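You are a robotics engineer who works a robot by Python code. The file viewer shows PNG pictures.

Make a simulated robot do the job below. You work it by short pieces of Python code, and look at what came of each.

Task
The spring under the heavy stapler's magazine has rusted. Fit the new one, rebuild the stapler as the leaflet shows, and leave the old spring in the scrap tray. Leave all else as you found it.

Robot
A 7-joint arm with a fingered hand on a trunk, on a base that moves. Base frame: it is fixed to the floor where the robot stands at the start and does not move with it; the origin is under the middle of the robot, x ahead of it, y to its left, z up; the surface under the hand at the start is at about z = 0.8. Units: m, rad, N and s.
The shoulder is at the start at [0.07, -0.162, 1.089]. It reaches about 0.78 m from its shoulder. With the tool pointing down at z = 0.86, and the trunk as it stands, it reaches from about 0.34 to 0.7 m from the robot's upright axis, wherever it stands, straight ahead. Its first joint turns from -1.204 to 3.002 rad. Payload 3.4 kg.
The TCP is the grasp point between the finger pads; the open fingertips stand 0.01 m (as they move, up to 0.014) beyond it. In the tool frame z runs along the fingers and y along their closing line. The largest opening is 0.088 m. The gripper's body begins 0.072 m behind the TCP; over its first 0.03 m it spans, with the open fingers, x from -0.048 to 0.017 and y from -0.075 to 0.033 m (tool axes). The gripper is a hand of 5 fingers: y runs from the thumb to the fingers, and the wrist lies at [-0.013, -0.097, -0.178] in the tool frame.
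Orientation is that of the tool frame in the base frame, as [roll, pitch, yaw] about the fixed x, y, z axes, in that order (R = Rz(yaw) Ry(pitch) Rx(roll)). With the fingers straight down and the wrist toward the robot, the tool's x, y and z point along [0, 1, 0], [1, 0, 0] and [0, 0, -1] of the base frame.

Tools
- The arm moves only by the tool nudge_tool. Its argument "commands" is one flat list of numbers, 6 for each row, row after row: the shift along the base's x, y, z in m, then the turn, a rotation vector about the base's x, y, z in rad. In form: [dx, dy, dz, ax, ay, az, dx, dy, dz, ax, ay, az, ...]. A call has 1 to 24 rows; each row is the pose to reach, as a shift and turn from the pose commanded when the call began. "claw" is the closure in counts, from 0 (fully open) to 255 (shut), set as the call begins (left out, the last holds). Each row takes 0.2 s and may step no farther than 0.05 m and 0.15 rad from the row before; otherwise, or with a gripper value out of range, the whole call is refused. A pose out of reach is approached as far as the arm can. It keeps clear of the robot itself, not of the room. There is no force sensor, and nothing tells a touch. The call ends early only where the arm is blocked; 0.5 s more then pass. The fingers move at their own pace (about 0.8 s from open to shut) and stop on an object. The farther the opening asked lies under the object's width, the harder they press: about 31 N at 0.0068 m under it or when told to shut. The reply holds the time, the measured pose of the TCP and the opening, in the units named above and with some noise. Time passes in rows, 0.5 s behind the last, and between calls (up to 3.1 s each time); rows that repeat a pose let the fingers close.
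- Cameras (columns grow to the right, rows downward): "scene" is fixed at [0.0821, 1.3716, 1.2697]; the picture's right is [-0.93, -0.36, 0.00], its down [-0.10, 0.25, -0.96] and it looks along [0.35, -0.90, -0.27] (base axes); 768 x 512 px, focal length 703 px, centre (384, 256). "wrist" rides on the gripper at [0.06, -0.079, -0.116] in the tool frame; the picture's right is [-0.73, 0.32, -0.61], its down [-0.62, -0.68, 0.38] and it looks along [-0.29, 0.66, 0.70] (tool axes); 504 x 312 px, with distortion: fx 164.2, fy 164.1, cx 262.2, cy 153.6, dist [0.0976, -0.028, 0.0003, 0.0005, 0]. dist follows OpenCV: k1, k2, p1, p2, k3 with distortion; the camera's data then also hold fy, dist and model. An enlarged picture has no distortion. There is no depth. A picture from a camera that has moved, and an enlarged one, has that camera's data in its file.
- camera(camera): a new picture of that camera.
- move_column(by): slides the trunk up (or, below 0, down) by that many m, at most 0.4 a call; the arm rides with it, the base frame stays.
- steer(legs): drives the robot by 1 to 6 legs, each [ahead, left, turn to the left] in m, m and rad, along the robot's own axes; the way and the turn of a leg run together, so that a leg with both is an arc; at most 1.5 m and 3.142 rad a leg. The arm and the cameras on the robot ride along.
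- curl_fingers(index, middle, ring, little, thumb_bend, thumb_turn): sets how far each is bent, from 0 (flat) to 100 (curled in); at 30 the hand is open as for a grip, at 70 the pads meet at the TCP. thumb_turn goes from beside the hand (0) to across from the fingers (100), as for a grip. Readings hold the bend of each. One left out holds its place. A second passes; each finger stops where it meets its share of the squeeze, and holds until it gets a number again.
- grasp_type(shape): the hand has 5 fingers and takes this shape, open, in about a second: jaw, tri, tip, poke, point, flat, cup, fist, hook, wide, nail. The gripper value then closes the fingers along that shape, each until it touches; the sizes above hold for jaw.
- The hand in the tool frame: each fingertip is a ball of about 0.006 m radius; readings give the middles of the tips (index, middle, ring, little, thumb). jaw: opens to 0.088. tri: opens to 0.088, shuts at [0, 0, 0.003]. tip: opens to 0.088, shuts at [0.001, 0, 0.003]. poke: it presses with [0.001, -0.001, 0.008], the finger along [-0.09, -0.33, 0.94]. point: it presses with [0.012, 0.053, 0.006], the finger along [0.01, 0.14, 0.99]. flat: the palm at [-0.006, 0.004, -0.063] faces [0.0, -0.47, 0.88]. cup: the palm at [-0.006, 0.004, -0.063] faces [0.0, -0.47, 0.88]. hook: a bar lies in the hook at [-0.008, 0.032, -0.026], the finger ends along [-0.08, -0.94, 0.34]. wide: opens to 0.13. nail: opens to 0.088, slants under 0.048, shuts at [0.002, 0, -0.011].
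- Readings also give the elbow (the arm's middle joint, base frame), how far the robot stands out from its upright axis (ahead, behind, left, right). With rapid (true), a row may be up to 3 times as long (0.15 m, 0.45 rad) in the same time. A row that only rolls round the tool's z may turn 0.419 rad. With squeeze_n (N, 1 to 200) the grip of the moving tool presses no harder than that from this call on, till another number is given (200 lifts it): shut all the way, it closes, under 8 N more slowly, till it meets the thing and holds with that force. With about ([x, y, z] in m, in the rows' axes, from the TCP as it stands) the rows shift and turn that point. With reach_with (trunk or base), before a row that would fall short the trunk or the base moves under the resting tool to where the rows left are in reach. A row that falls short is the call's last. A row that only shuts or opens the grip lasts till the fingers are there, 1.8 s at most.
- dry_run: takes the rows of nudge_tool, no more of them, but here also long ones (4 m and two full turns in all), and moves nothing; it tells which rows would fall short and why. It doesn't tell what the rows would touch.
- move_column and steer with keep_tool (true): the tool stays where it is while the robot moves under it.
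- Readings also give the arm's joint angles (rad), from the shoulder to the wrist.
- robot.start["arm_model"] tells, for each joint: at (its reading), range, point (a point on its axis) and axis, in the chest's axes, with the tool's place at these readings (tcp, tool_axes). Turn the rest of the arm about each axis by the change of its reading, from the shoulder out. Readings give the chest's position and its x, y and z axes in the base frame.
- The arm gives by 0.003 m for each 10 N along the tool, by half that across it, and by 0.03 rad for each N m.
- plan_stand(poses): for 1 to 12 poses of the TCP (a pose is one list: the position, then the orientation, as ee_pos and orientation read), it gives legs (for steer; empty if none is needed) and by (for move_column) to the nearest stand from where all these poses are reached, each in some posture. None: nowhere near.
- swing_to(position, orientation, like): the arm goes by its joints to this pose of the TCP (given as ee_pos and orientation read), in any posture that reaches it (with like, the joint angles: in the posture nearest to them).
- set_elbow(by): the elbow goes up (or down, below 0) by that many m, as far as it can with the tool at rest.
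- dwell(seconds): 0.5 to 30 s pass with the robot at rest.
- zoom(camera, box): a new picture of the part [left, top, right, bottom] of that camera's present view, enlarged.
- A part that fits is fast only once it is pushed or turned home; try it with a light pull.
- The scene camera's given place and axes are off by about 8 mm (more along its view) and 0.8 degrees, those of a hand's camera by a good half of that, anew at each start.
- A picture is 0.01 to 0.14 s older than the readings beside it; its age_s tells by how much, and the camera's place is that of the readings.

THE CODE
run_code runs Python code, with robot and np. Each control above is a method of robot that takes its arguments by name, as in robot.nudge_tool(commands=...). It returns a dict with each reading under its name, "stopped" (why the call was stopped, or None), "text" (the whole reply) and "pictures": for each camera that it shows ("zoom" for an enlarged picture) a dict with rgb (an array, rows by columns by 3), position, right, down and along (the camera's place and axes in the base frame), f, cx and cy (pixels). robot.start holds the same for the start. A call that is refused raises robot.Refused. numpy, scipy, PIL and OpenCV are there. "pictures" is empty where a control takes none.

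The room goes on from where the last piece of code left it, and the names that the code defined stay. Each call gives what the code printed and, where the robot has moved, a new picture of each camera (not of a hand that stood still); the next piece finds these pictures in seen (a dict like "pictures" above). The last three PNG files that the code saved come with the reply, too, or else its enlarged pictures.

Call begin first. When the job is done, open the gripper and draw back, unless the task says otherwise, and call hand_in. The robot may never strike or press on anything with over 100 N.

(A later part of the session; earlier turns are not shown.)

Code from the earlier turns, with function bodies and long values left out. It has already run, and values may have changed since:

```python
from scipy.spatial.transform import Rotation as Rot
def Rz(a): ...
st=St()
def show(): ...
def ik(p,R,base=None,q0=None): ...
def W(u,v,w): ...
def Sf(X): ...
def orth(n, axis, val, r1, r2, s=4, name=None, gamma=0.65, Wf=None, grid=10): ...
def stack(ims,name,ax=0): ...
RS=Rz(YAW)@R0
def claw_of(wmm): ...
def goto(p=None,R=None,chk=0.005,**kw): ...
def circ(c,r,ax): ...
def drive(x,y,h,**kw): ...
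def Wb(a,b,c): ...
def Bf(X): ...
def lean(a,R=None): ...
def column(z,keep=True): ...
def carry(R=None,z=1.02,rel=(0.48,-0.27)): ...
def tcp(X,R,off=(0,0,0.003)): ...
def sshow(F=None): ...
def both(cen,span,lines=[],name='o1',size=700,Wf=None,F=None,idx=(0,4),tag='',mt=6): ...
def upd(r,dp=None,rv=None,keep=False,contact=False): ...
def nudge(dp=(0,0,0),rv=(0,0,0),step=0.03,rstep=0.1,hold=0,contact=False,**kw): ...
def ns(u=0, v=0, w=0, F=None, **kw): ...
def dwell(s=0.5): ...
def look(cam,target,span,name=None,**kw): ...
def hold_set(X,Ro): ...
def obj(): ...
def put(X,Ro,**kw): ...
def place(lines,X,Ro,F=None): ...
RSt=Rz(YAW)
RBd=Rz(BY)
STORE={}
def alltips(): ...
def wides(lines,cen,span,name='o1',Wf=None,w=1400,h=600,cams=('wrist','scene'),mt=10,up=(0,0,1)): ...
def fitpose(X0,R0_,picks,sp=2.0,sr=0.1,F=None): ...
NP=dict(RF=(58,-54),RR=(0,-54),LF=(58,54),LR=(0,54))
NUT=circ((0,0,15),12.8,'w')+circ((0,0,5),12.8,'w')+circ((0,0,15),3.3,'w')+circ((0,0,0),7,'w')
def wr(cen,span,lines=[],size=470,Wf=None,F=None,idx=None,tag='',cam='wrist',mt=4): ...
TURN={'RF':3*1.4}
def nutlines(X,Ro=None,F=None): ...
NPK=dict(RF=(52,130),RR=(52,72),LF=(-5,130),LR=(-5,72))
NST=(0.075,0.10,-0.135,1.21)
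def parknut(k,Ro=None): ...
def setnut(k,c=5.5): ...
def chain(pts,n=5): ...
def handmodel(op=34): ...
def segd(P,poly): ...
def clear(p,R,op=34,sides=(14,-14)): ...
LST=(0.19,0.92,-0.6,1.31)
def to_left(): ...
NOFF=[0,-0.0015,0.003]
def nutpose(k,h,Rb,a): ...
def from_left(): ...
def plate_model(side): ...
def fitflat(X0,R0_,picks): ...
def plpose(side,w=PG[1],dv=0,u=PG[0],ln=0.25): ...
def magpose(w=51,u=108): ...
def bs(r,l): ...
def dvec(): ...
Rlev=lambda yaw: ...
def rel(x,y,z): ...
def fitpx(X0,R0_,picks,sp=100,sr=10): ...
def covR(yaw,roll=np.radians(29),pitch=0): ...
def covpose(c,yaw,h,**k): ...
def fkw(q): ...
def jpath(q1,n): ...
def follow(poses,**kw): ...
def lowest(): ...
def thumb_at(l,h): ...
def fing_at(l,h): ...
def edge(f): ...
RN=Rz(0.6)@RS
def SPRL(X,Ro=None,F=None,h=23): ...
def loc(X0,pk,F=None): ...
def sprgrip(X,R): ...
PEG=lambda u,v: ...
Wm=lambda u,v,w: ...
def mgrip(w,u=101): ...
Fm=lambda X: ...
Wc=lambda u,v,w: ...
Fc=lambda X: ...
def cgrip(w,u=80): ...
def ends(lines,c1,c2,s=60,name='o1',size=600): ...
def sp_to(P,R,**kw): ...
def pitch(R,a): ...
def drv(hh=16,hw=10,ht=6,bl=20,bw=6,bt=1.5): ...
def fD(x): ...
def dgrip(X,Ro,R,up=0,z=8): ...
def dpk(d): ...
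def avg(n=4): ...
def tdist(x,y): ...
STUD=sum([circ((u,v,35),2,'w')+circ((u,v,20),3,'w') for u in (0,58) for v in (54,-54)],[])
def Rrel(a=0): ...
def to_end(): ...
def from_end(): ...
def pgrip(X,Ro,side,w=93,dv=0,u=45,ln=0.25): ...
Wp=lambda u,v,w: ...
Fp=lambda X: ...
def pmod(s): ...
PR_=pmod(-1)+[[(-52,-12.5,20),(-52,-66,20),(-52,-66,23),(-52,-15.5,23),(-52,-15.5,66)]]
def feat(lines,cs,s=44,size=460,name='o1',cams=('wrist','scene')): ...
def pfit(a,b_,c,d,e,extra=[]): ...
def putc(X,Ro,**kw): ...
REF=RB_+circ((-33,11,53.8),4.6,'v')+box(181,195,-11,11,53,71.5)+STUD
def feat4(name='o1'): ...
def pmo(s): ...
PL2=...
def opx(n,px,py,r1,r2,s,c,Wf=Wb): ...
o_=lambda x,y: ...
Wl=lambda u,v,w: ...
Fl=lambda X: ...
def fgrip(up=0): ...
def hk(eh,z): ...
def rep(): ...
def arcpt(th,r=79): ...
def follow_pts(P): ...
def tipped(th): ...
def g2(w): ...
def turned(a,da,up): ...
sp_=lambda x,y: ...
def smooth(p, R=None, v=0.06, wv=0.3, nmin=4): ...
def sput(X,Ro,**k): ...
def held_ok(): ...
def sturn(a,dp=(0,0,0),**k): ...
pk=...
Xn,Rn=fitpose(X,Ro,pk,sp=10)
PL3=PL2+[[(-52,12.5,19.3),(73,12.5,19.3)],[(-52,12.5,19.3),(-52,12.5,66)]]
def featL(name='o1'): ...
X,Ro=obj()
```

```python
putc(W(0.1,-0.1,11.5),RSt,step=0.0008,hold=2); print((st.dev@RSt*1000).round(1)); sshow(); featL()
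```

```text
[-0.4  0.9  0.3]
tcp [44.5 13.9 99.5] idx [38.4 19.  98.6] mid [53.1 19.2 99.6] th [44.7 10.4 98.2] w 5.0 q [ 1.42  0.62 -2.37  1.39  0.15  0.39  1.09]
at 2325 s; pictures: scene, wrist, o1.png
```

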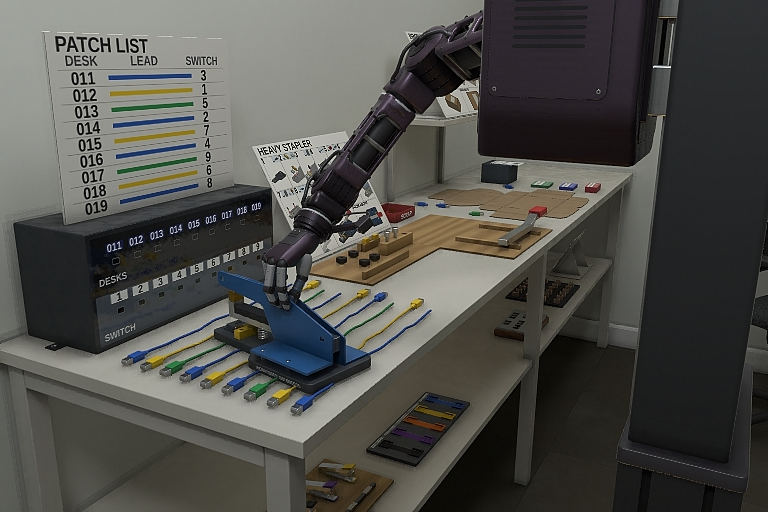

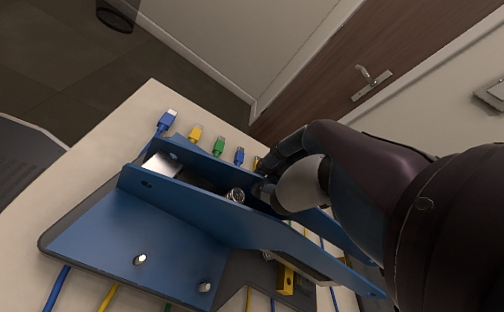

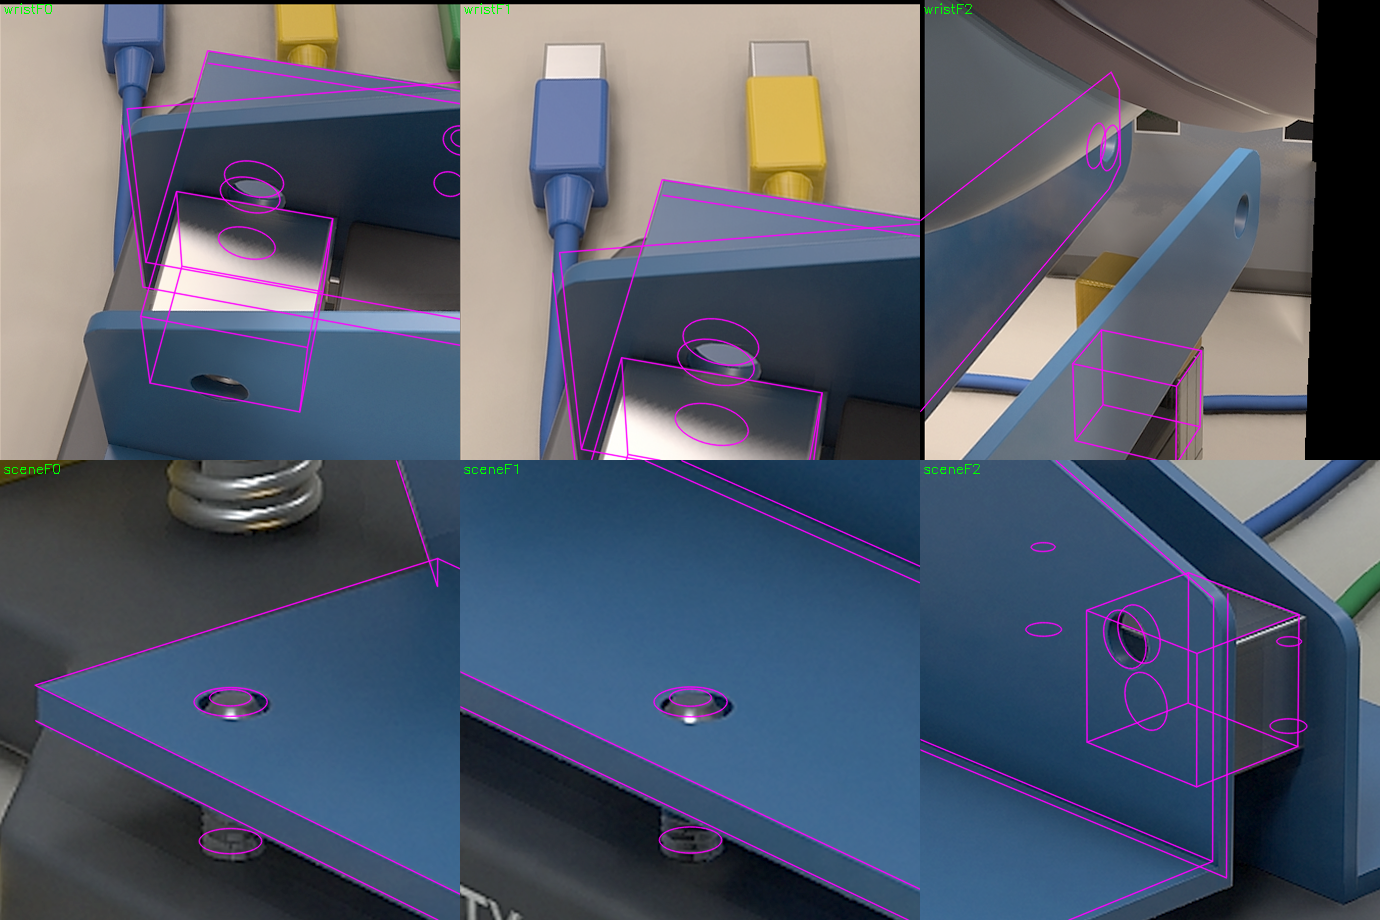

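```python
Pc=st.p+st.R@np.array([0,0.001,0.001]); R=lean(0.16,st.R); pn=Pc+np.array([0,0,-0.004])-R@np.array([0,0.001,0.001])
nudge(pn-st.p,Rot.from_matrix(R@st.R.T).as_rotvec(),contact=True,step=0.001,rstep=0.02,hold=2); print((st.dev@RSt*1000).round(1)); sshow(); print((RSt.T@st.R).round(2), clear(st.p,st.R,op=0,sides=(-14,)))
ns(w=-4,step=0.001,hold=2,contact=True); print((st.dev@RSt*1000).round(1)); sshow(); print(clear(st.p,st.R,op=0,sides=(-14,)))
a=wr((42,0,98),70,[],size=700,mt=6); b=wr((25,30,50),150,PL3,size=700,cam='scene',mt=6); stack([a,b],'o1',1)
```

```text
[-0.4 -0.7 -0.3]
tcp [44.5 14.  95.7] idx [39.2 18.3 94.4] mid [53.1 19.2 94.9] th [44.9  9.  94.4] w 4.9 q [ 1.53  0.49 -2.54  1.42  0.15  0.29  1.23]
[[-1.    0.02 -0.04]
 [ 0.02  1.    0.  ]
 [ 0.04 -0.   -1.  ]] (8.2, (np.float64(0.0), np.float64(-12.0), np.float64(-13.0)))
[-0.4 -0.2  0.4]
tcp [44.5 14.  91.7] idx [39.2 18.3 90.4] mid [53.1 19.2 90.9] th [44.9  9.  90.4] w 4.9 q [ 1.52  0.49 -2.54  1.41  0.15  0.29  1.23]
(6.3, (np.float64(0.0), np.float64(-14.0), np.float64(-18.0)))
at 2328 s; pictures: scene, wrist, o1.png
```

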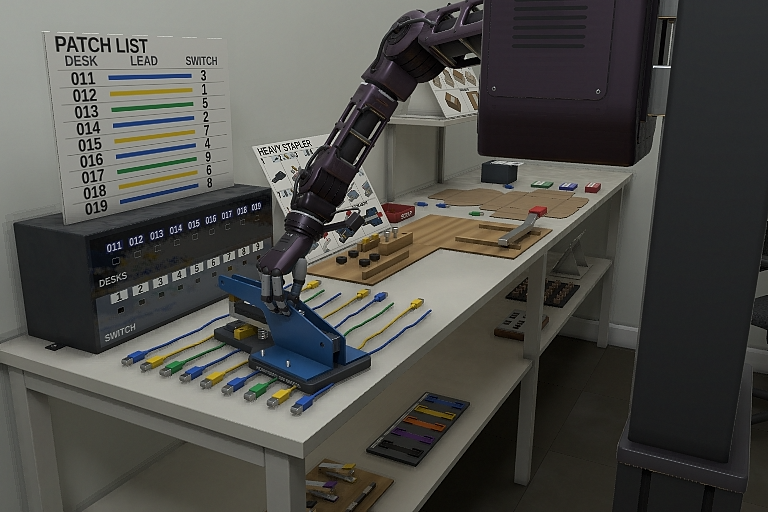

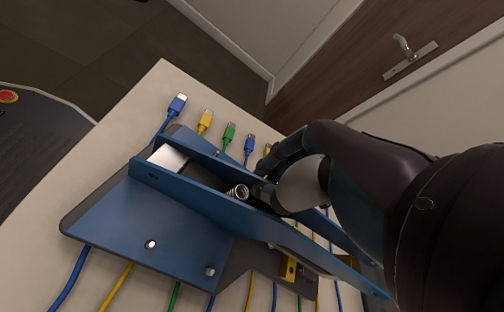

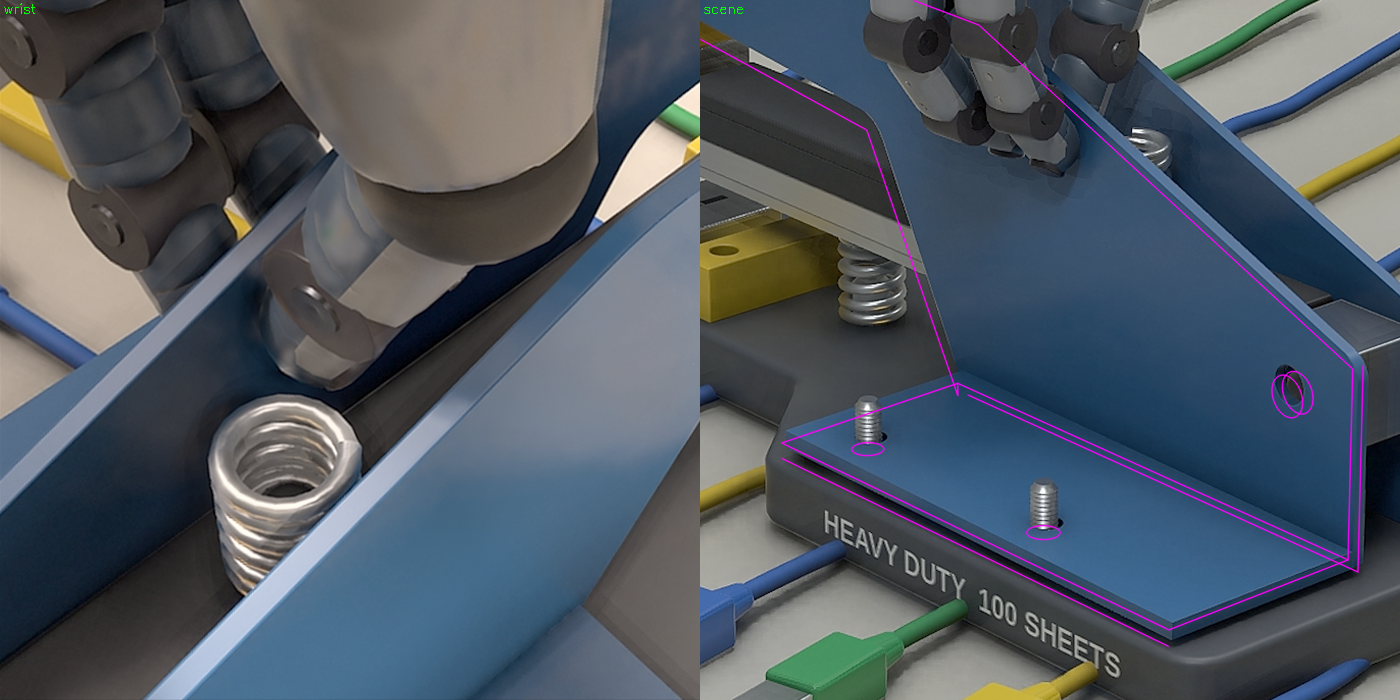

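```python
ns(w=-3,step=0.001,hold=2,contact=True); print((st.dev@RSt*1000).round(1))
nudge(claw=claw_of(8),hold=3); sshow()
ns(w=10,u=1.5,step=0.002); ns(w=30,step=0.008); ns(w=50,step=0.02); sshow()
wides(PL3+PR_,(70,15,60),360,h=700)
```

```text
[-0.9 -1.4 -0.5]
tcp [44.5 14.  88.7] idx [37.6 20.9 88.5] mid [52.  20.9 87.9] th [46.6  6.9 87.9] w 10.0 q [ 1.5   0.49 -2.54  1.4   0.15  0.3   1.22]
tcp [ 45.6  13.3 178.5] idx [ 38.4  23.3 175.1] mid [ 52.4  21.9 175.8] th [ 45.2   2.9 176.6] w 8.0 q [ 1.78  0.56 -2.57  1.64 -0.14  0.29  1.58]
at 2334 s; pictures: scene, wrist, o1.png
```

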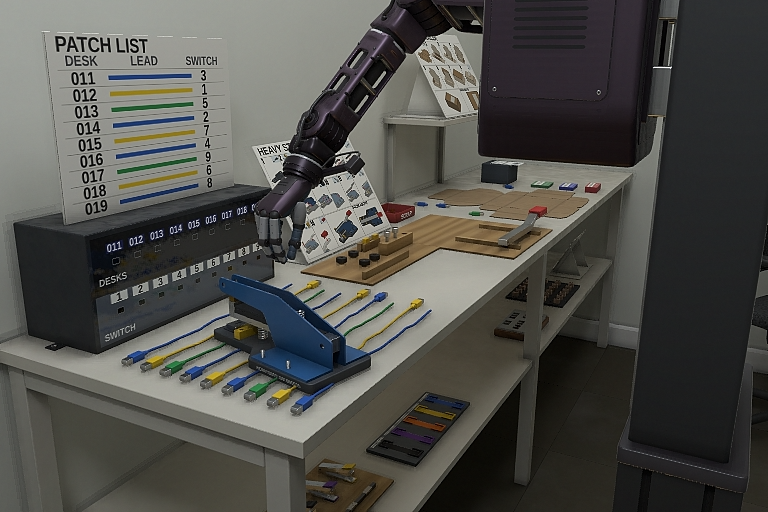

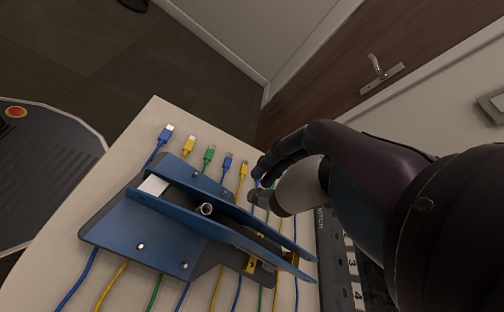

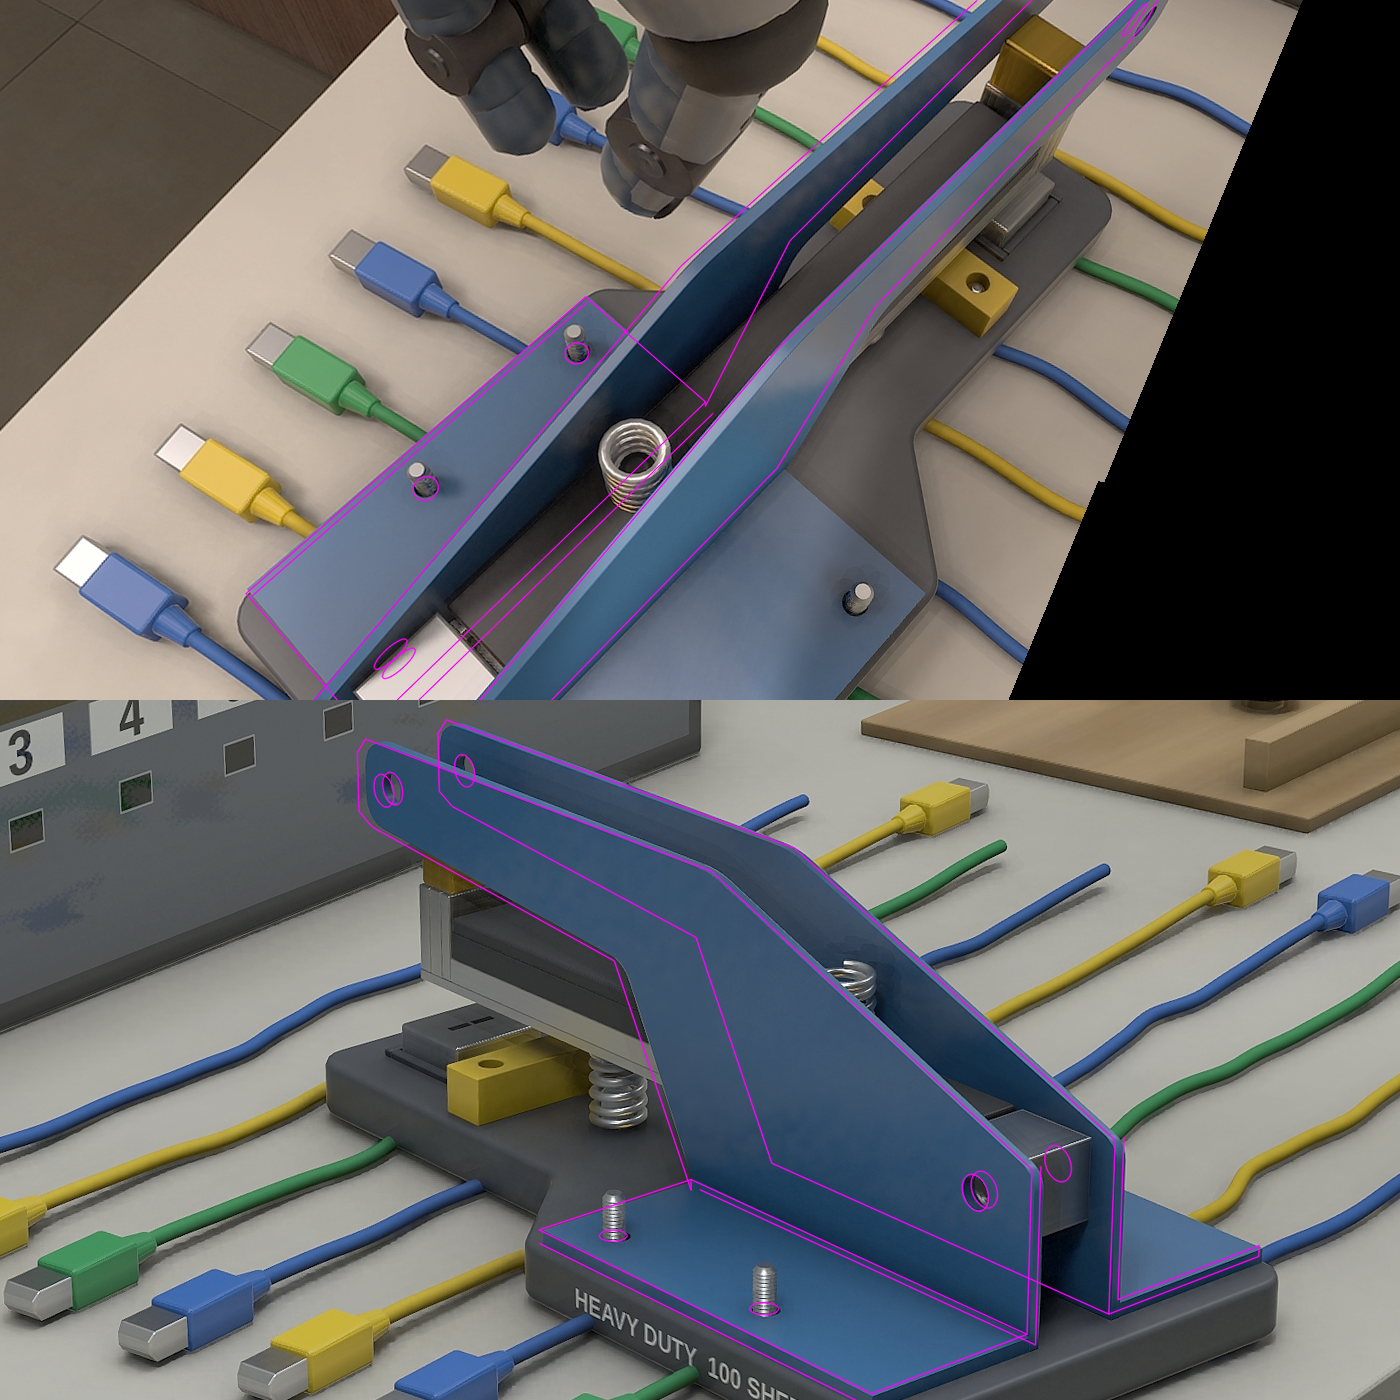

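```python
ns(w=70,step=0.02); show()
b=tuple(st.r['robot x, y, heading'])+(st.r['chest position'][2],)
q1,e,m=ik(W(60,0,260),RN,b,np.array([1.2,1.0,-1.35,1.8,1.1,-0.9,0.3])); print(q1.round(2),e,m)
P=jpath(q1,20); print(np.round([Sf(p) for p,R in P[1::2]]).tolist())
print(max(np.linalg.norm(Rot.from_matrix(P[i+1][1]@P[i][1].T).as_rotvec()) for i in range(19)))
if min(Sf(p)[2] for p,R in P)>190 and max(Sf(p)[0] for p,R in P)<250:
    follow(P+[P[-1]]); show()
```

```text
t 2335.6 p [0.5706 0.4557 1.0491] rpy [-3.137, -0.036, 2.763] w 0.008 q [ 1.977  0.606 -2.58   1.752 -0.309  0.363  1.834] base [0.1148, 0.6157, -0.12] chest z 1.3223
[ 1.42  0.95 -1.71  2.11  0.81 -0.99  1.03] 0.00012187943875956018 0.4057850395559548
[[50.0, 45.0, 257.0], [57.0, 68.0, 266.0], [67.0, 81.0, 274.0], [76.0, 85.0, 281.0], [84.0, 82.0, 284.0], [88.0, 72.0, 283.0], [89.0, 57.0, 280.0], [83.0, 38.0, 274.0], [72.0, 17.0, 267.0], [56.0, -6.0, 261.0]]
0.0786339078913688
t 2340.3 p [0.5745 0.4344 1.061 ] rpy [3.14, -0.005, 1.817] w 0.008 q [ 2.011  0.714 -2.492  2.108  0.654 -0.628  1.564] base [0.1148, 0.6157, -0.12] chest z 1.3218
at 2340 s; pictures: scene, wrist
```

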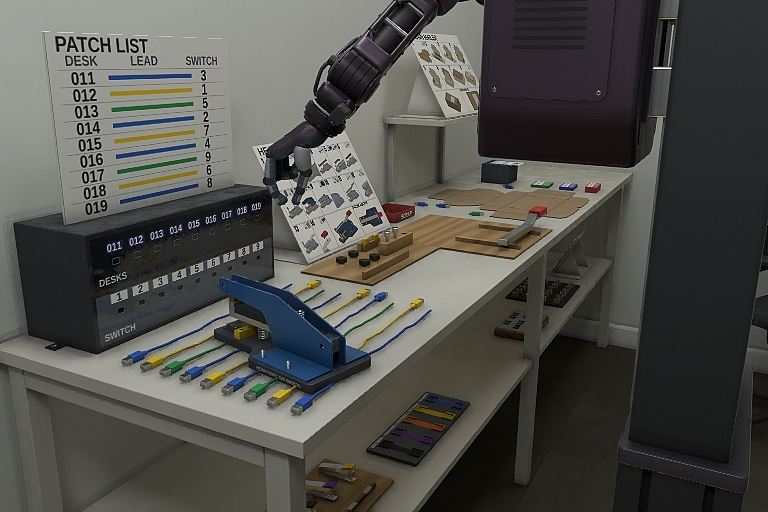

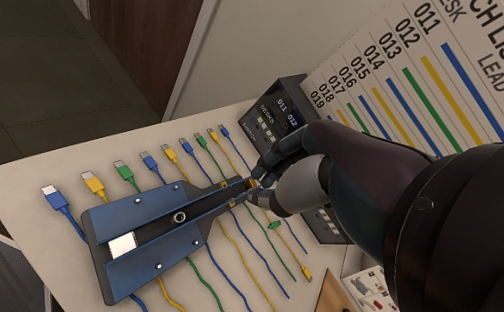

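```python
upd(robot.set_elbow(by=-0.13),keep=True); show()
goto(W(215,-5,170),RN,hold=1); show()
V=look('wrist',W(130,0,108),0.22,'TOP1',w=1300,h=1300,maxt=12,savef=False); print(Sf(V['position']))
stack([orth('TOP1','w',108.8,(60,225),(-25,25),s=8,grid=5),orth('TOP1','w',88.5,(60,225),(-25,25),s=8,grid=5)],'o1')
```

```text
t 2342.0 p [0.5745 0.4344 1.061 ] rpy [3.14, -0.005, 1.817] w 0.008 q [ 1.368  0.953 -1.637  2.108  0.813 -1.016  0.997] base [0.1148, 0.6157, -0.12] chest z 1.3219
t 2343.9 p [0.7226 0.3798 0.969 ] rpy [3.139, -0.002, 1.819] w 0.008 q [ 1.258  0.609 -1.649  1.15   1.22  -0.609  0.342] base [0.1148, 0.6157, -0.12] chest z 1.3218
[112.2368  -0.9694 289.7789]
at 2344 s; pictures: scene, wrist, o1.png
```

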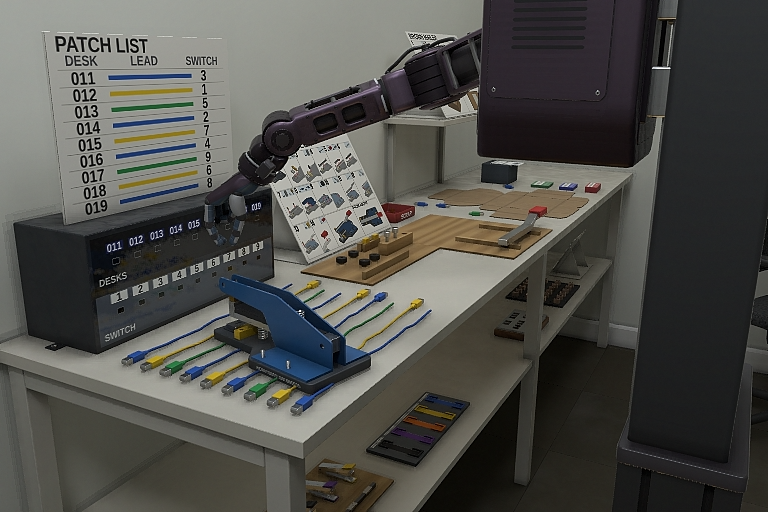

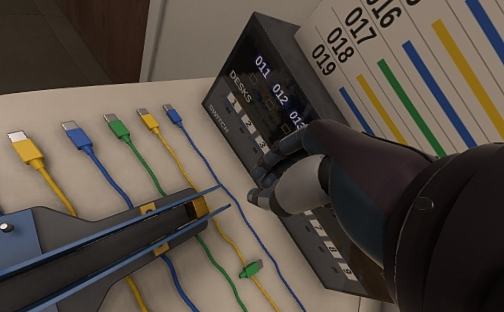

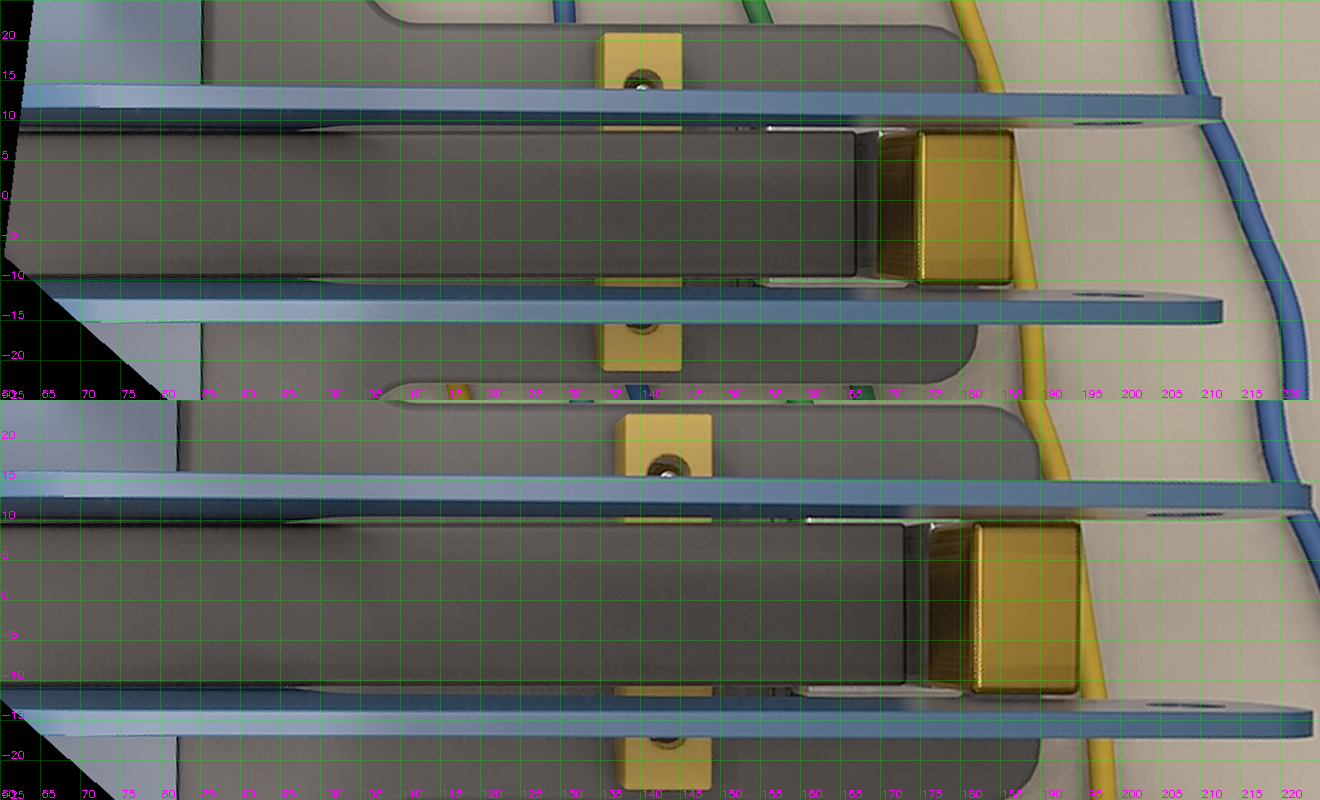

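```python
upd(robot.grasp_type(shape='poke'),keep=True); alltips()
t=np.array(st.r['fingertips']); PK=t[0].copy()
c=tuple(Sf(st.p+st.R@np.array([0,0.0,-0.02])))
stack([wr(c,110,[],size=600,idx=(0,1,2,3,4),mt=6),wr(c,110,[],size=600,idx=(0,1,2,3,4),cam='scene',mt=6)],'o1',1)
print([Sf(st.p+st.R@x).round(1).tolist() for x in t])
```

```text
[[1.5, 2.9, 2.9], [-7.8, -2.6, -37.1], [-20.6, -6.6, -43.7], [-33.3, -7.9, -48.3], [9.8, 0.0, -31.4]] [69.0, 92.0, 93.0, 93.0, 100.0, 91.0]
[[215.8, -2.9, 166.1], [216.5, -13.7, 206.1], [220.4, -26.6, 212.6], [226.5, -37.8, 217.2], [208.7, 2.3, 200.4]]
at 2345 s; pictures: scene, wrist, o1.png
```

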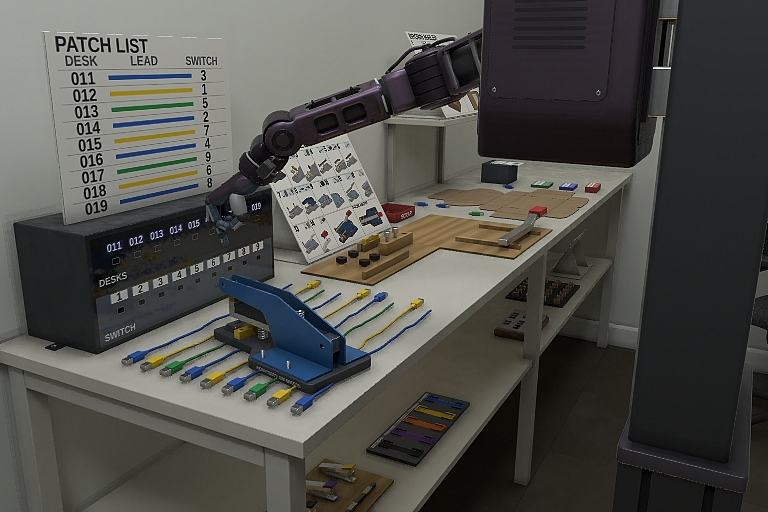

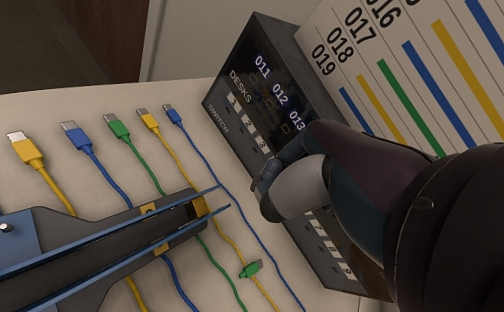

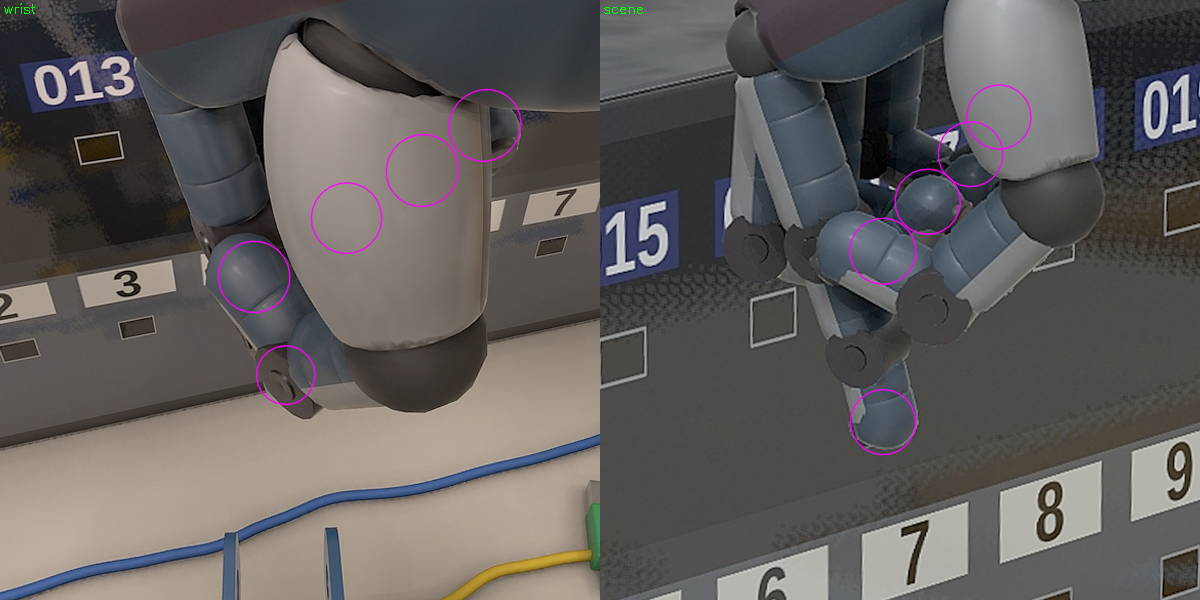

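```python
NOSE=circ((204,15.5,97),4.6,'v')+circ((204,-12.5,97),4.6,'v')+[[(216,15.5,105),(216,15.5,88)],[(216,-12.5,105),(216,-12.5,88)]]
def nosepic(): return wr((208,3,99),44,NOSE,size=460,cam='scene',mt=6)
ims=[nosepic()]
goto(tcp(W(198,-0.5,125),RN,PK),RN); goto(tcp(W(198,-0.5,105),RN,PK),RN,step=0.005,hold=1); print(st.dev@RSt*1000)
ns(v=6.3,step=0.001,hold=2,contact=True); print(Sf(st.p+st.R@PK),st.dev@RSt*1000); ims.append(nosepic())
ns(v=0.8,step=0.001,hold=2,contact=True); print(Sf(st.p+st.R@PK),st.dev@RSt*1000); ims.append(nosepic())
stack(ims,'o1',1)
```

```text
[0.4517 0.5187 0.4015]
[198.1714   5.9965 105.1515] [-0.1518  0.0994  0.9488]
[198.1714   6.7965 105.1515] [-0.6014  0.335   0.3516]
at 2350 s; pictures: scene, wrist, o1.png
```

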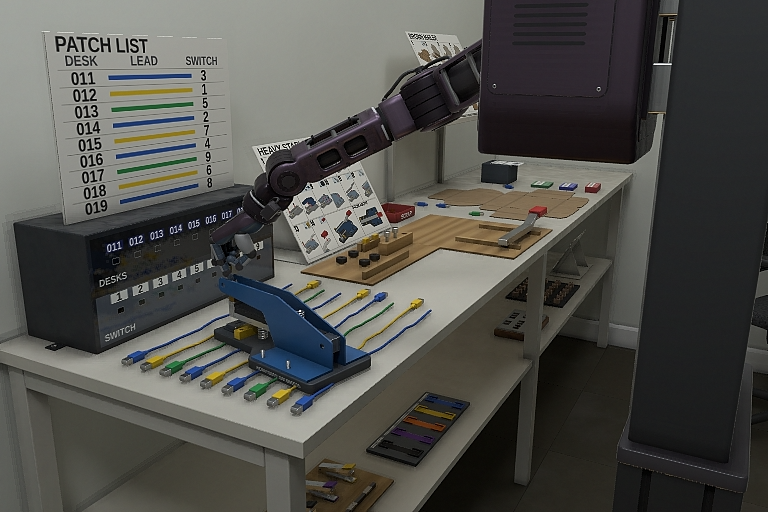

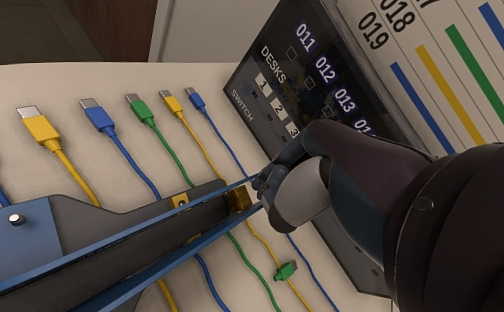

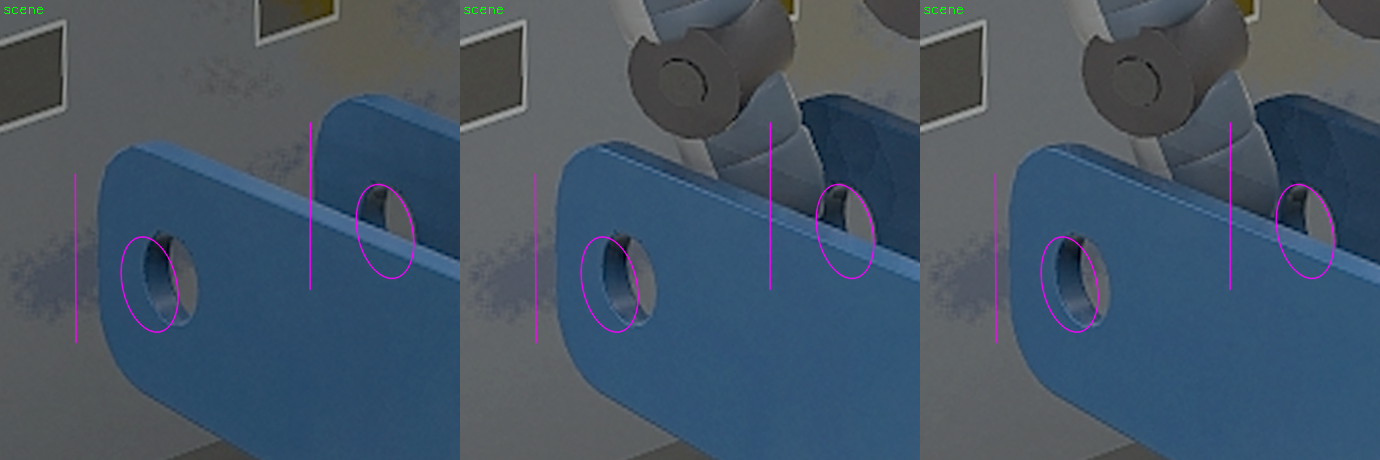

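```python
ns(v=1.5,step=0.0008,hold=2,contact=True); ims=[nosepic()]
ns(v=-6,step=0.002); ns(w=20,step=0.007); ims.append(nosepic()); stack(ims,'o2',1)
goto(W(200,-5,170),RN,hold=1)
V=look('wrist',W(130,0,108),0.22,'TOP1',w=1300,h=1300,maxt=12,savef=False); print(Sf(V['position']))
orth('TOP1','w',108.8,(60,225),(-25,25),s=8,grid=5,name='o1');
```

```text
[ 98.3566  -1.826  293.3732]
at 2354 s; pictures: scene, wrist, o2.png, o1.png
```

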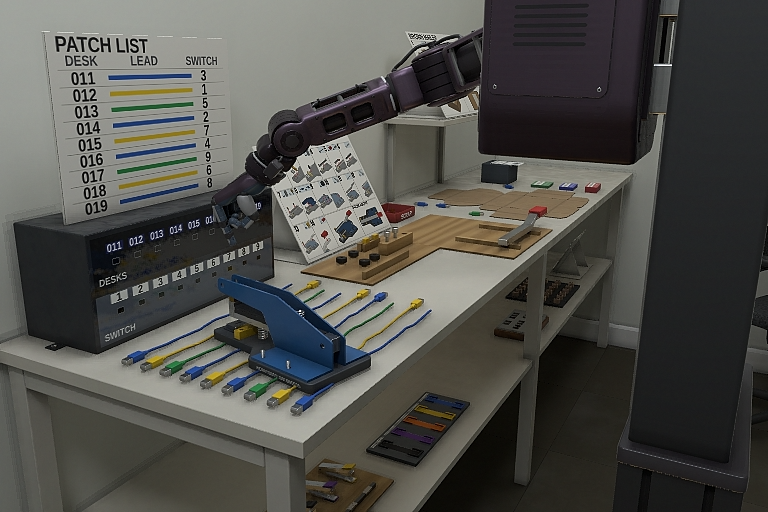

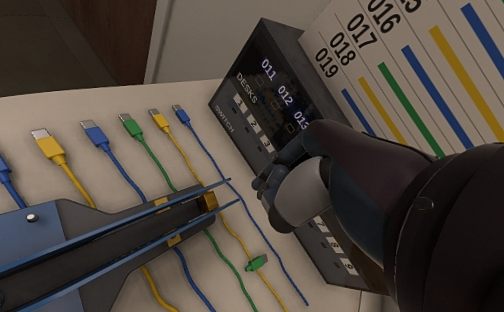

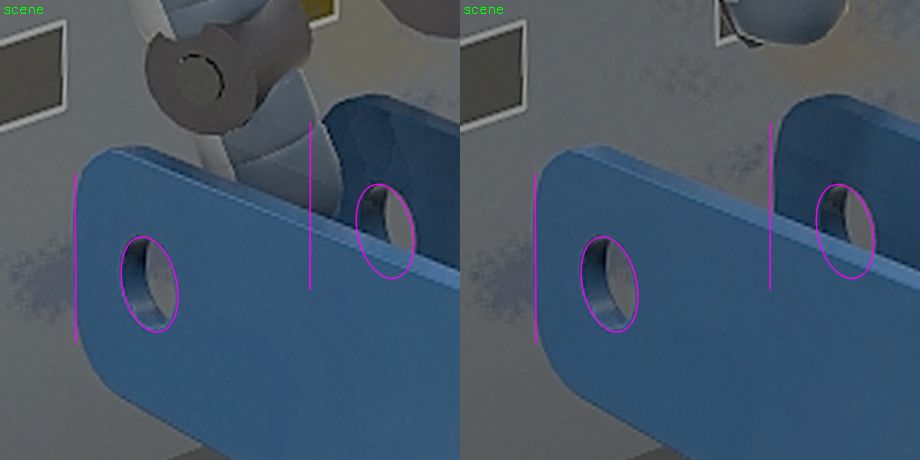

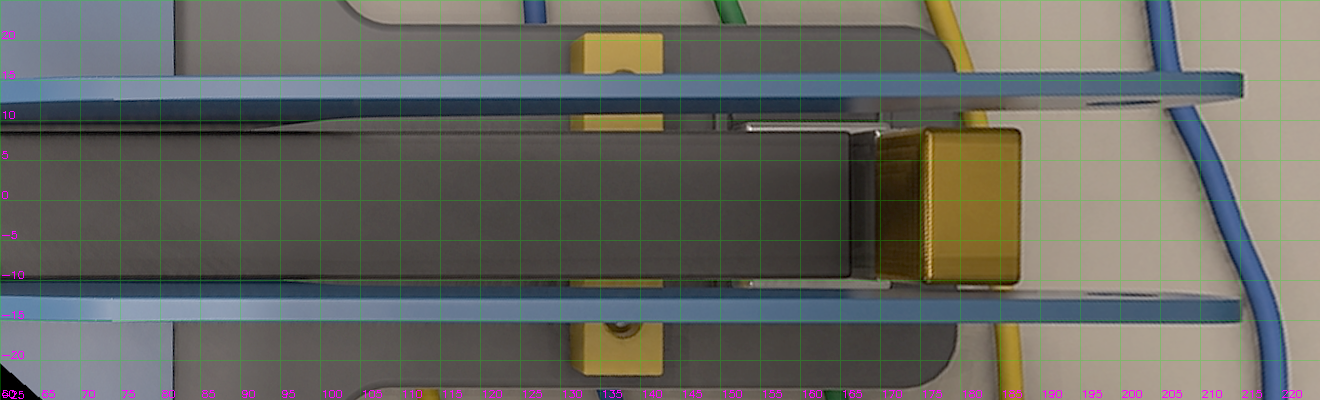

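```python
print(NP,NOFF,NPK,TURN,NST,LST)
for l in NUT: a=np.array(l); print(len(l),a.min(0).round(1),a.max(0).round(1))
for k in ('RF','RR','LR','LF'):
    S_=STORE['n'+k]; p,R=S_['tool']; print(k,Bf(p).round(1),np.degrees(Rot.from_matrix(R@RS.T).as_rotvec()@RSt).round(1),Bf(S_['obj'][0]).round(1),(S_['held'][0]*1000).round(1),np.round(S_['base'],2),S_['q'].round(2))
upd(robot.grasp_type(shape='tri'),keep=True); nudge(claw=claw_of(34))
goto(W(120,-20,200)); carry(RS,z=1.0); drive(*NST[:3]); column(NST[3]); show()
goto(Wb(25,100,85),RS,hold=1)
V=look('wrist',Wb(22,98,15),0.16,'NB1',w=1100,h=1100,maxt=9,savef=False); print(Bf(V['position']))
orth('NB1','w',21,(-40,90),(40,160),s=8,Wf=Wb,grid=5,name='o1');
```

```text
{'RF': (58, -54), 'RR': (0, -54), 'LF': (58, 54), 'LR': (0, 54)} [0, -0.0015, 0.003] {'RF': (52, 130), 'RR': (52, 72), 'LF': (-8, 124), 'LR': (-5, 72)} {'RF': 26.719999999999995, 'RR': 27.169999999999998, 'LR': 26.56, 'LF': 26.62} (0.075, 0.1, -0.135, 1.21) (0.19, 0.92, -0.6, 1.31)
37 [-12.8 -12.8  15. ] [12.8 12.8 15. ]
37 [-12.8 -12.8   5. ] [12.8 12.8  5. ]
37 [-3.3 -3.3 15. ] [ 3.3  3.3 15. ]
37 [-7. -7.  0.] [7. 7. 0.]
RF [ 52.2 130.7  18.1] [-0.   0.  37.3] [ 52.  130.    4.6] [-0.5 -0.5 13.5] [ 0.08  0.1  -0.14  1.21] [ 1.29  0.29 -1.91  0.81  1.51 -0.44  0.22]
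RR [52.4 72.3 19.1] [-0.   0.  37.3] [52.1 72.2  5.4] [-0.  -0.3 13.7] [ 0.08  0.09 -0.13  1.21] [ 1.29  0.41 -1.9   0.86  1.6  -0.43  0.08]
LR [-1.5 72.8 18.4] [-18.   -6.9  43.2] [-5.2 71.9  5. ] [ 5.4 -3.6 12.4] [ 0.08  0.11 -0.13  1.21] [ 1.31  0.58 -1.95  1.38  0.61 -0.64  0.82]
LF [ -6.6 126.4  17. ] [-19.8  -7.6  41.3] [ -8.2 123.4   4.4] [ 2.8 -2.8 12.4] [ 0.08  0.09 -0.13  1.21] [ 1.31  0.44 -1.96  1.39  0.51 -0.8   0.98]
t 2365.2 p [ 0.5116 -0.2305  1.0003] rpy [-3.14, -0.005, 1.203] w 0.0306 q [ 1.346  1.229 -1.428  2.122  0.876 -1.288  1.211] base [0.0691, 0.1065, -0.138] chest z 1.2113
[-39.4749 180.0056 206.977 ]
at 2368 s; pictures: scene, wrist, o1.png
```

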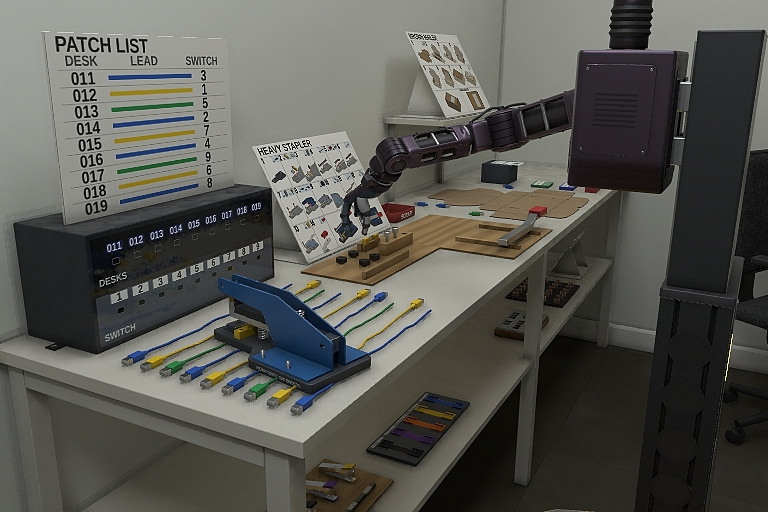

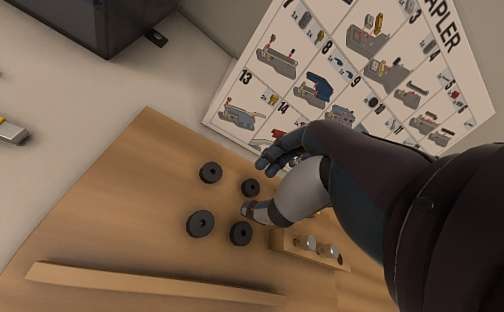

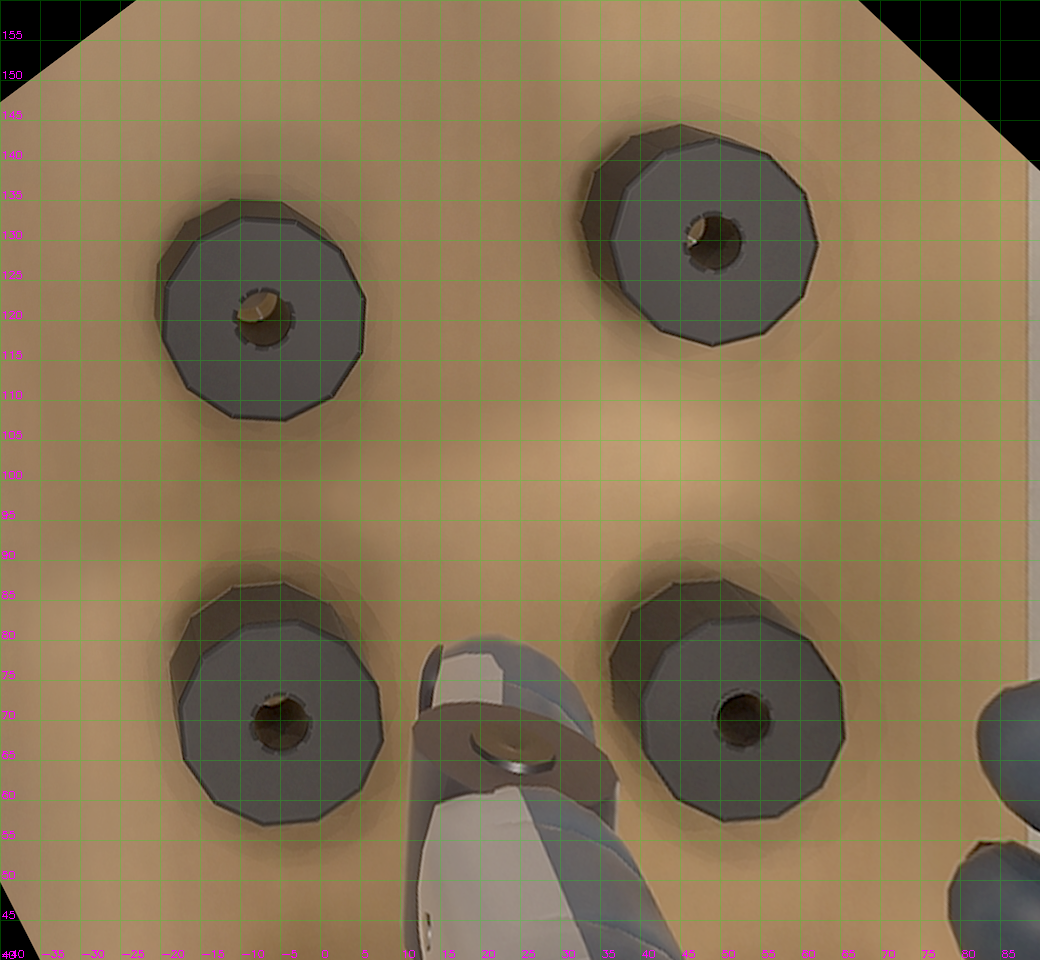

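```python
NPK={'RF':(49.2,129.8),'RR':(53,70.2),'LF':(-7.0,120.2),'LR':(-4.9,69.6)}
def picknut(k,R):
    P=lambda c: (tcp(Wb(*NPK[k],c),R,NOFF),R)
    nudge(claw=claw_of(36)); goto(*P(70)); goto(*P(28),step=0.015); goto(*P(16),step=0.004,hold=1); print((st.dev@RBd*1000).round(1))
    im=wr((*NPK[k],16),70,nutlines(Wb(*NPK[k],6),None,Bf),Wf=Wb,F=Bf,idx=(0,1,4),size=600,mt=6)
    nudge(claw=claw_of(30),hold=1); nudge(claw=255,squeeze_n=14,hold=4); alltips(); print(st.w)
    hold_set(Wb(*NPK[k],6),RSt); nudge((0,0,0.006),step=0.002); nudge((0,0,0.03),step=0.012,hold=1)
    X,Ro=obj(); im2=wr(tuple(Bf(X)+[0,0,10]),70,nutlines(X,Ro,Bf),Wf=Wb,F=Bf,idx=(0,1,4),size=600,mt=6); stack([im,im2],'o1',1)
    return st.w>0.015
NS={'RF':(0.13,0.657,-0.203,1.29),'RR':(0.09,0.68,-0.2,1.29)}
def nuthover(k,h=125):
    X,Ro=obj(); 
    both(tuple(Sf(X)+[0,0,9]),50,nutlines(X,Ro),tag='_nh',idx=(),name='o2')
if picknut('RF',Rz(0.65)@RS):
    goto(st.p+np.array([0,0,0.08])); carry(z=1.0); column(1.29); drive(*NS['RF'][:3])
    put(W(58,-54,150),RSt,hold=2); sshow(); nuthover('RF')
```

```text
[ 0.4 -0.4  0.4]
[[8.4, 16.1, 2.9], [-7.6, 14.6, 3.3], [-21.9, -5.8, -51.9], [-30.1, -5.8, -57.1], [-0.3, -14.8, 2.5]] [61.0, 63.0, 100.0, 100.0, 62.0, 100.0]
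0.0181
tcp [ 59.1 -54.1 163. ] idx [ 67.1 -40.5 160.1] mid [ 73.7 -51.7 159.7] th [ 47.8 -64.3 160.8] w 17.1 q [ 1.16  1.07 -1.59  1.99  0.82 -0.76  0.68]
at 2387 s; pictures: scene, wrist, o1.png, o2.png
```

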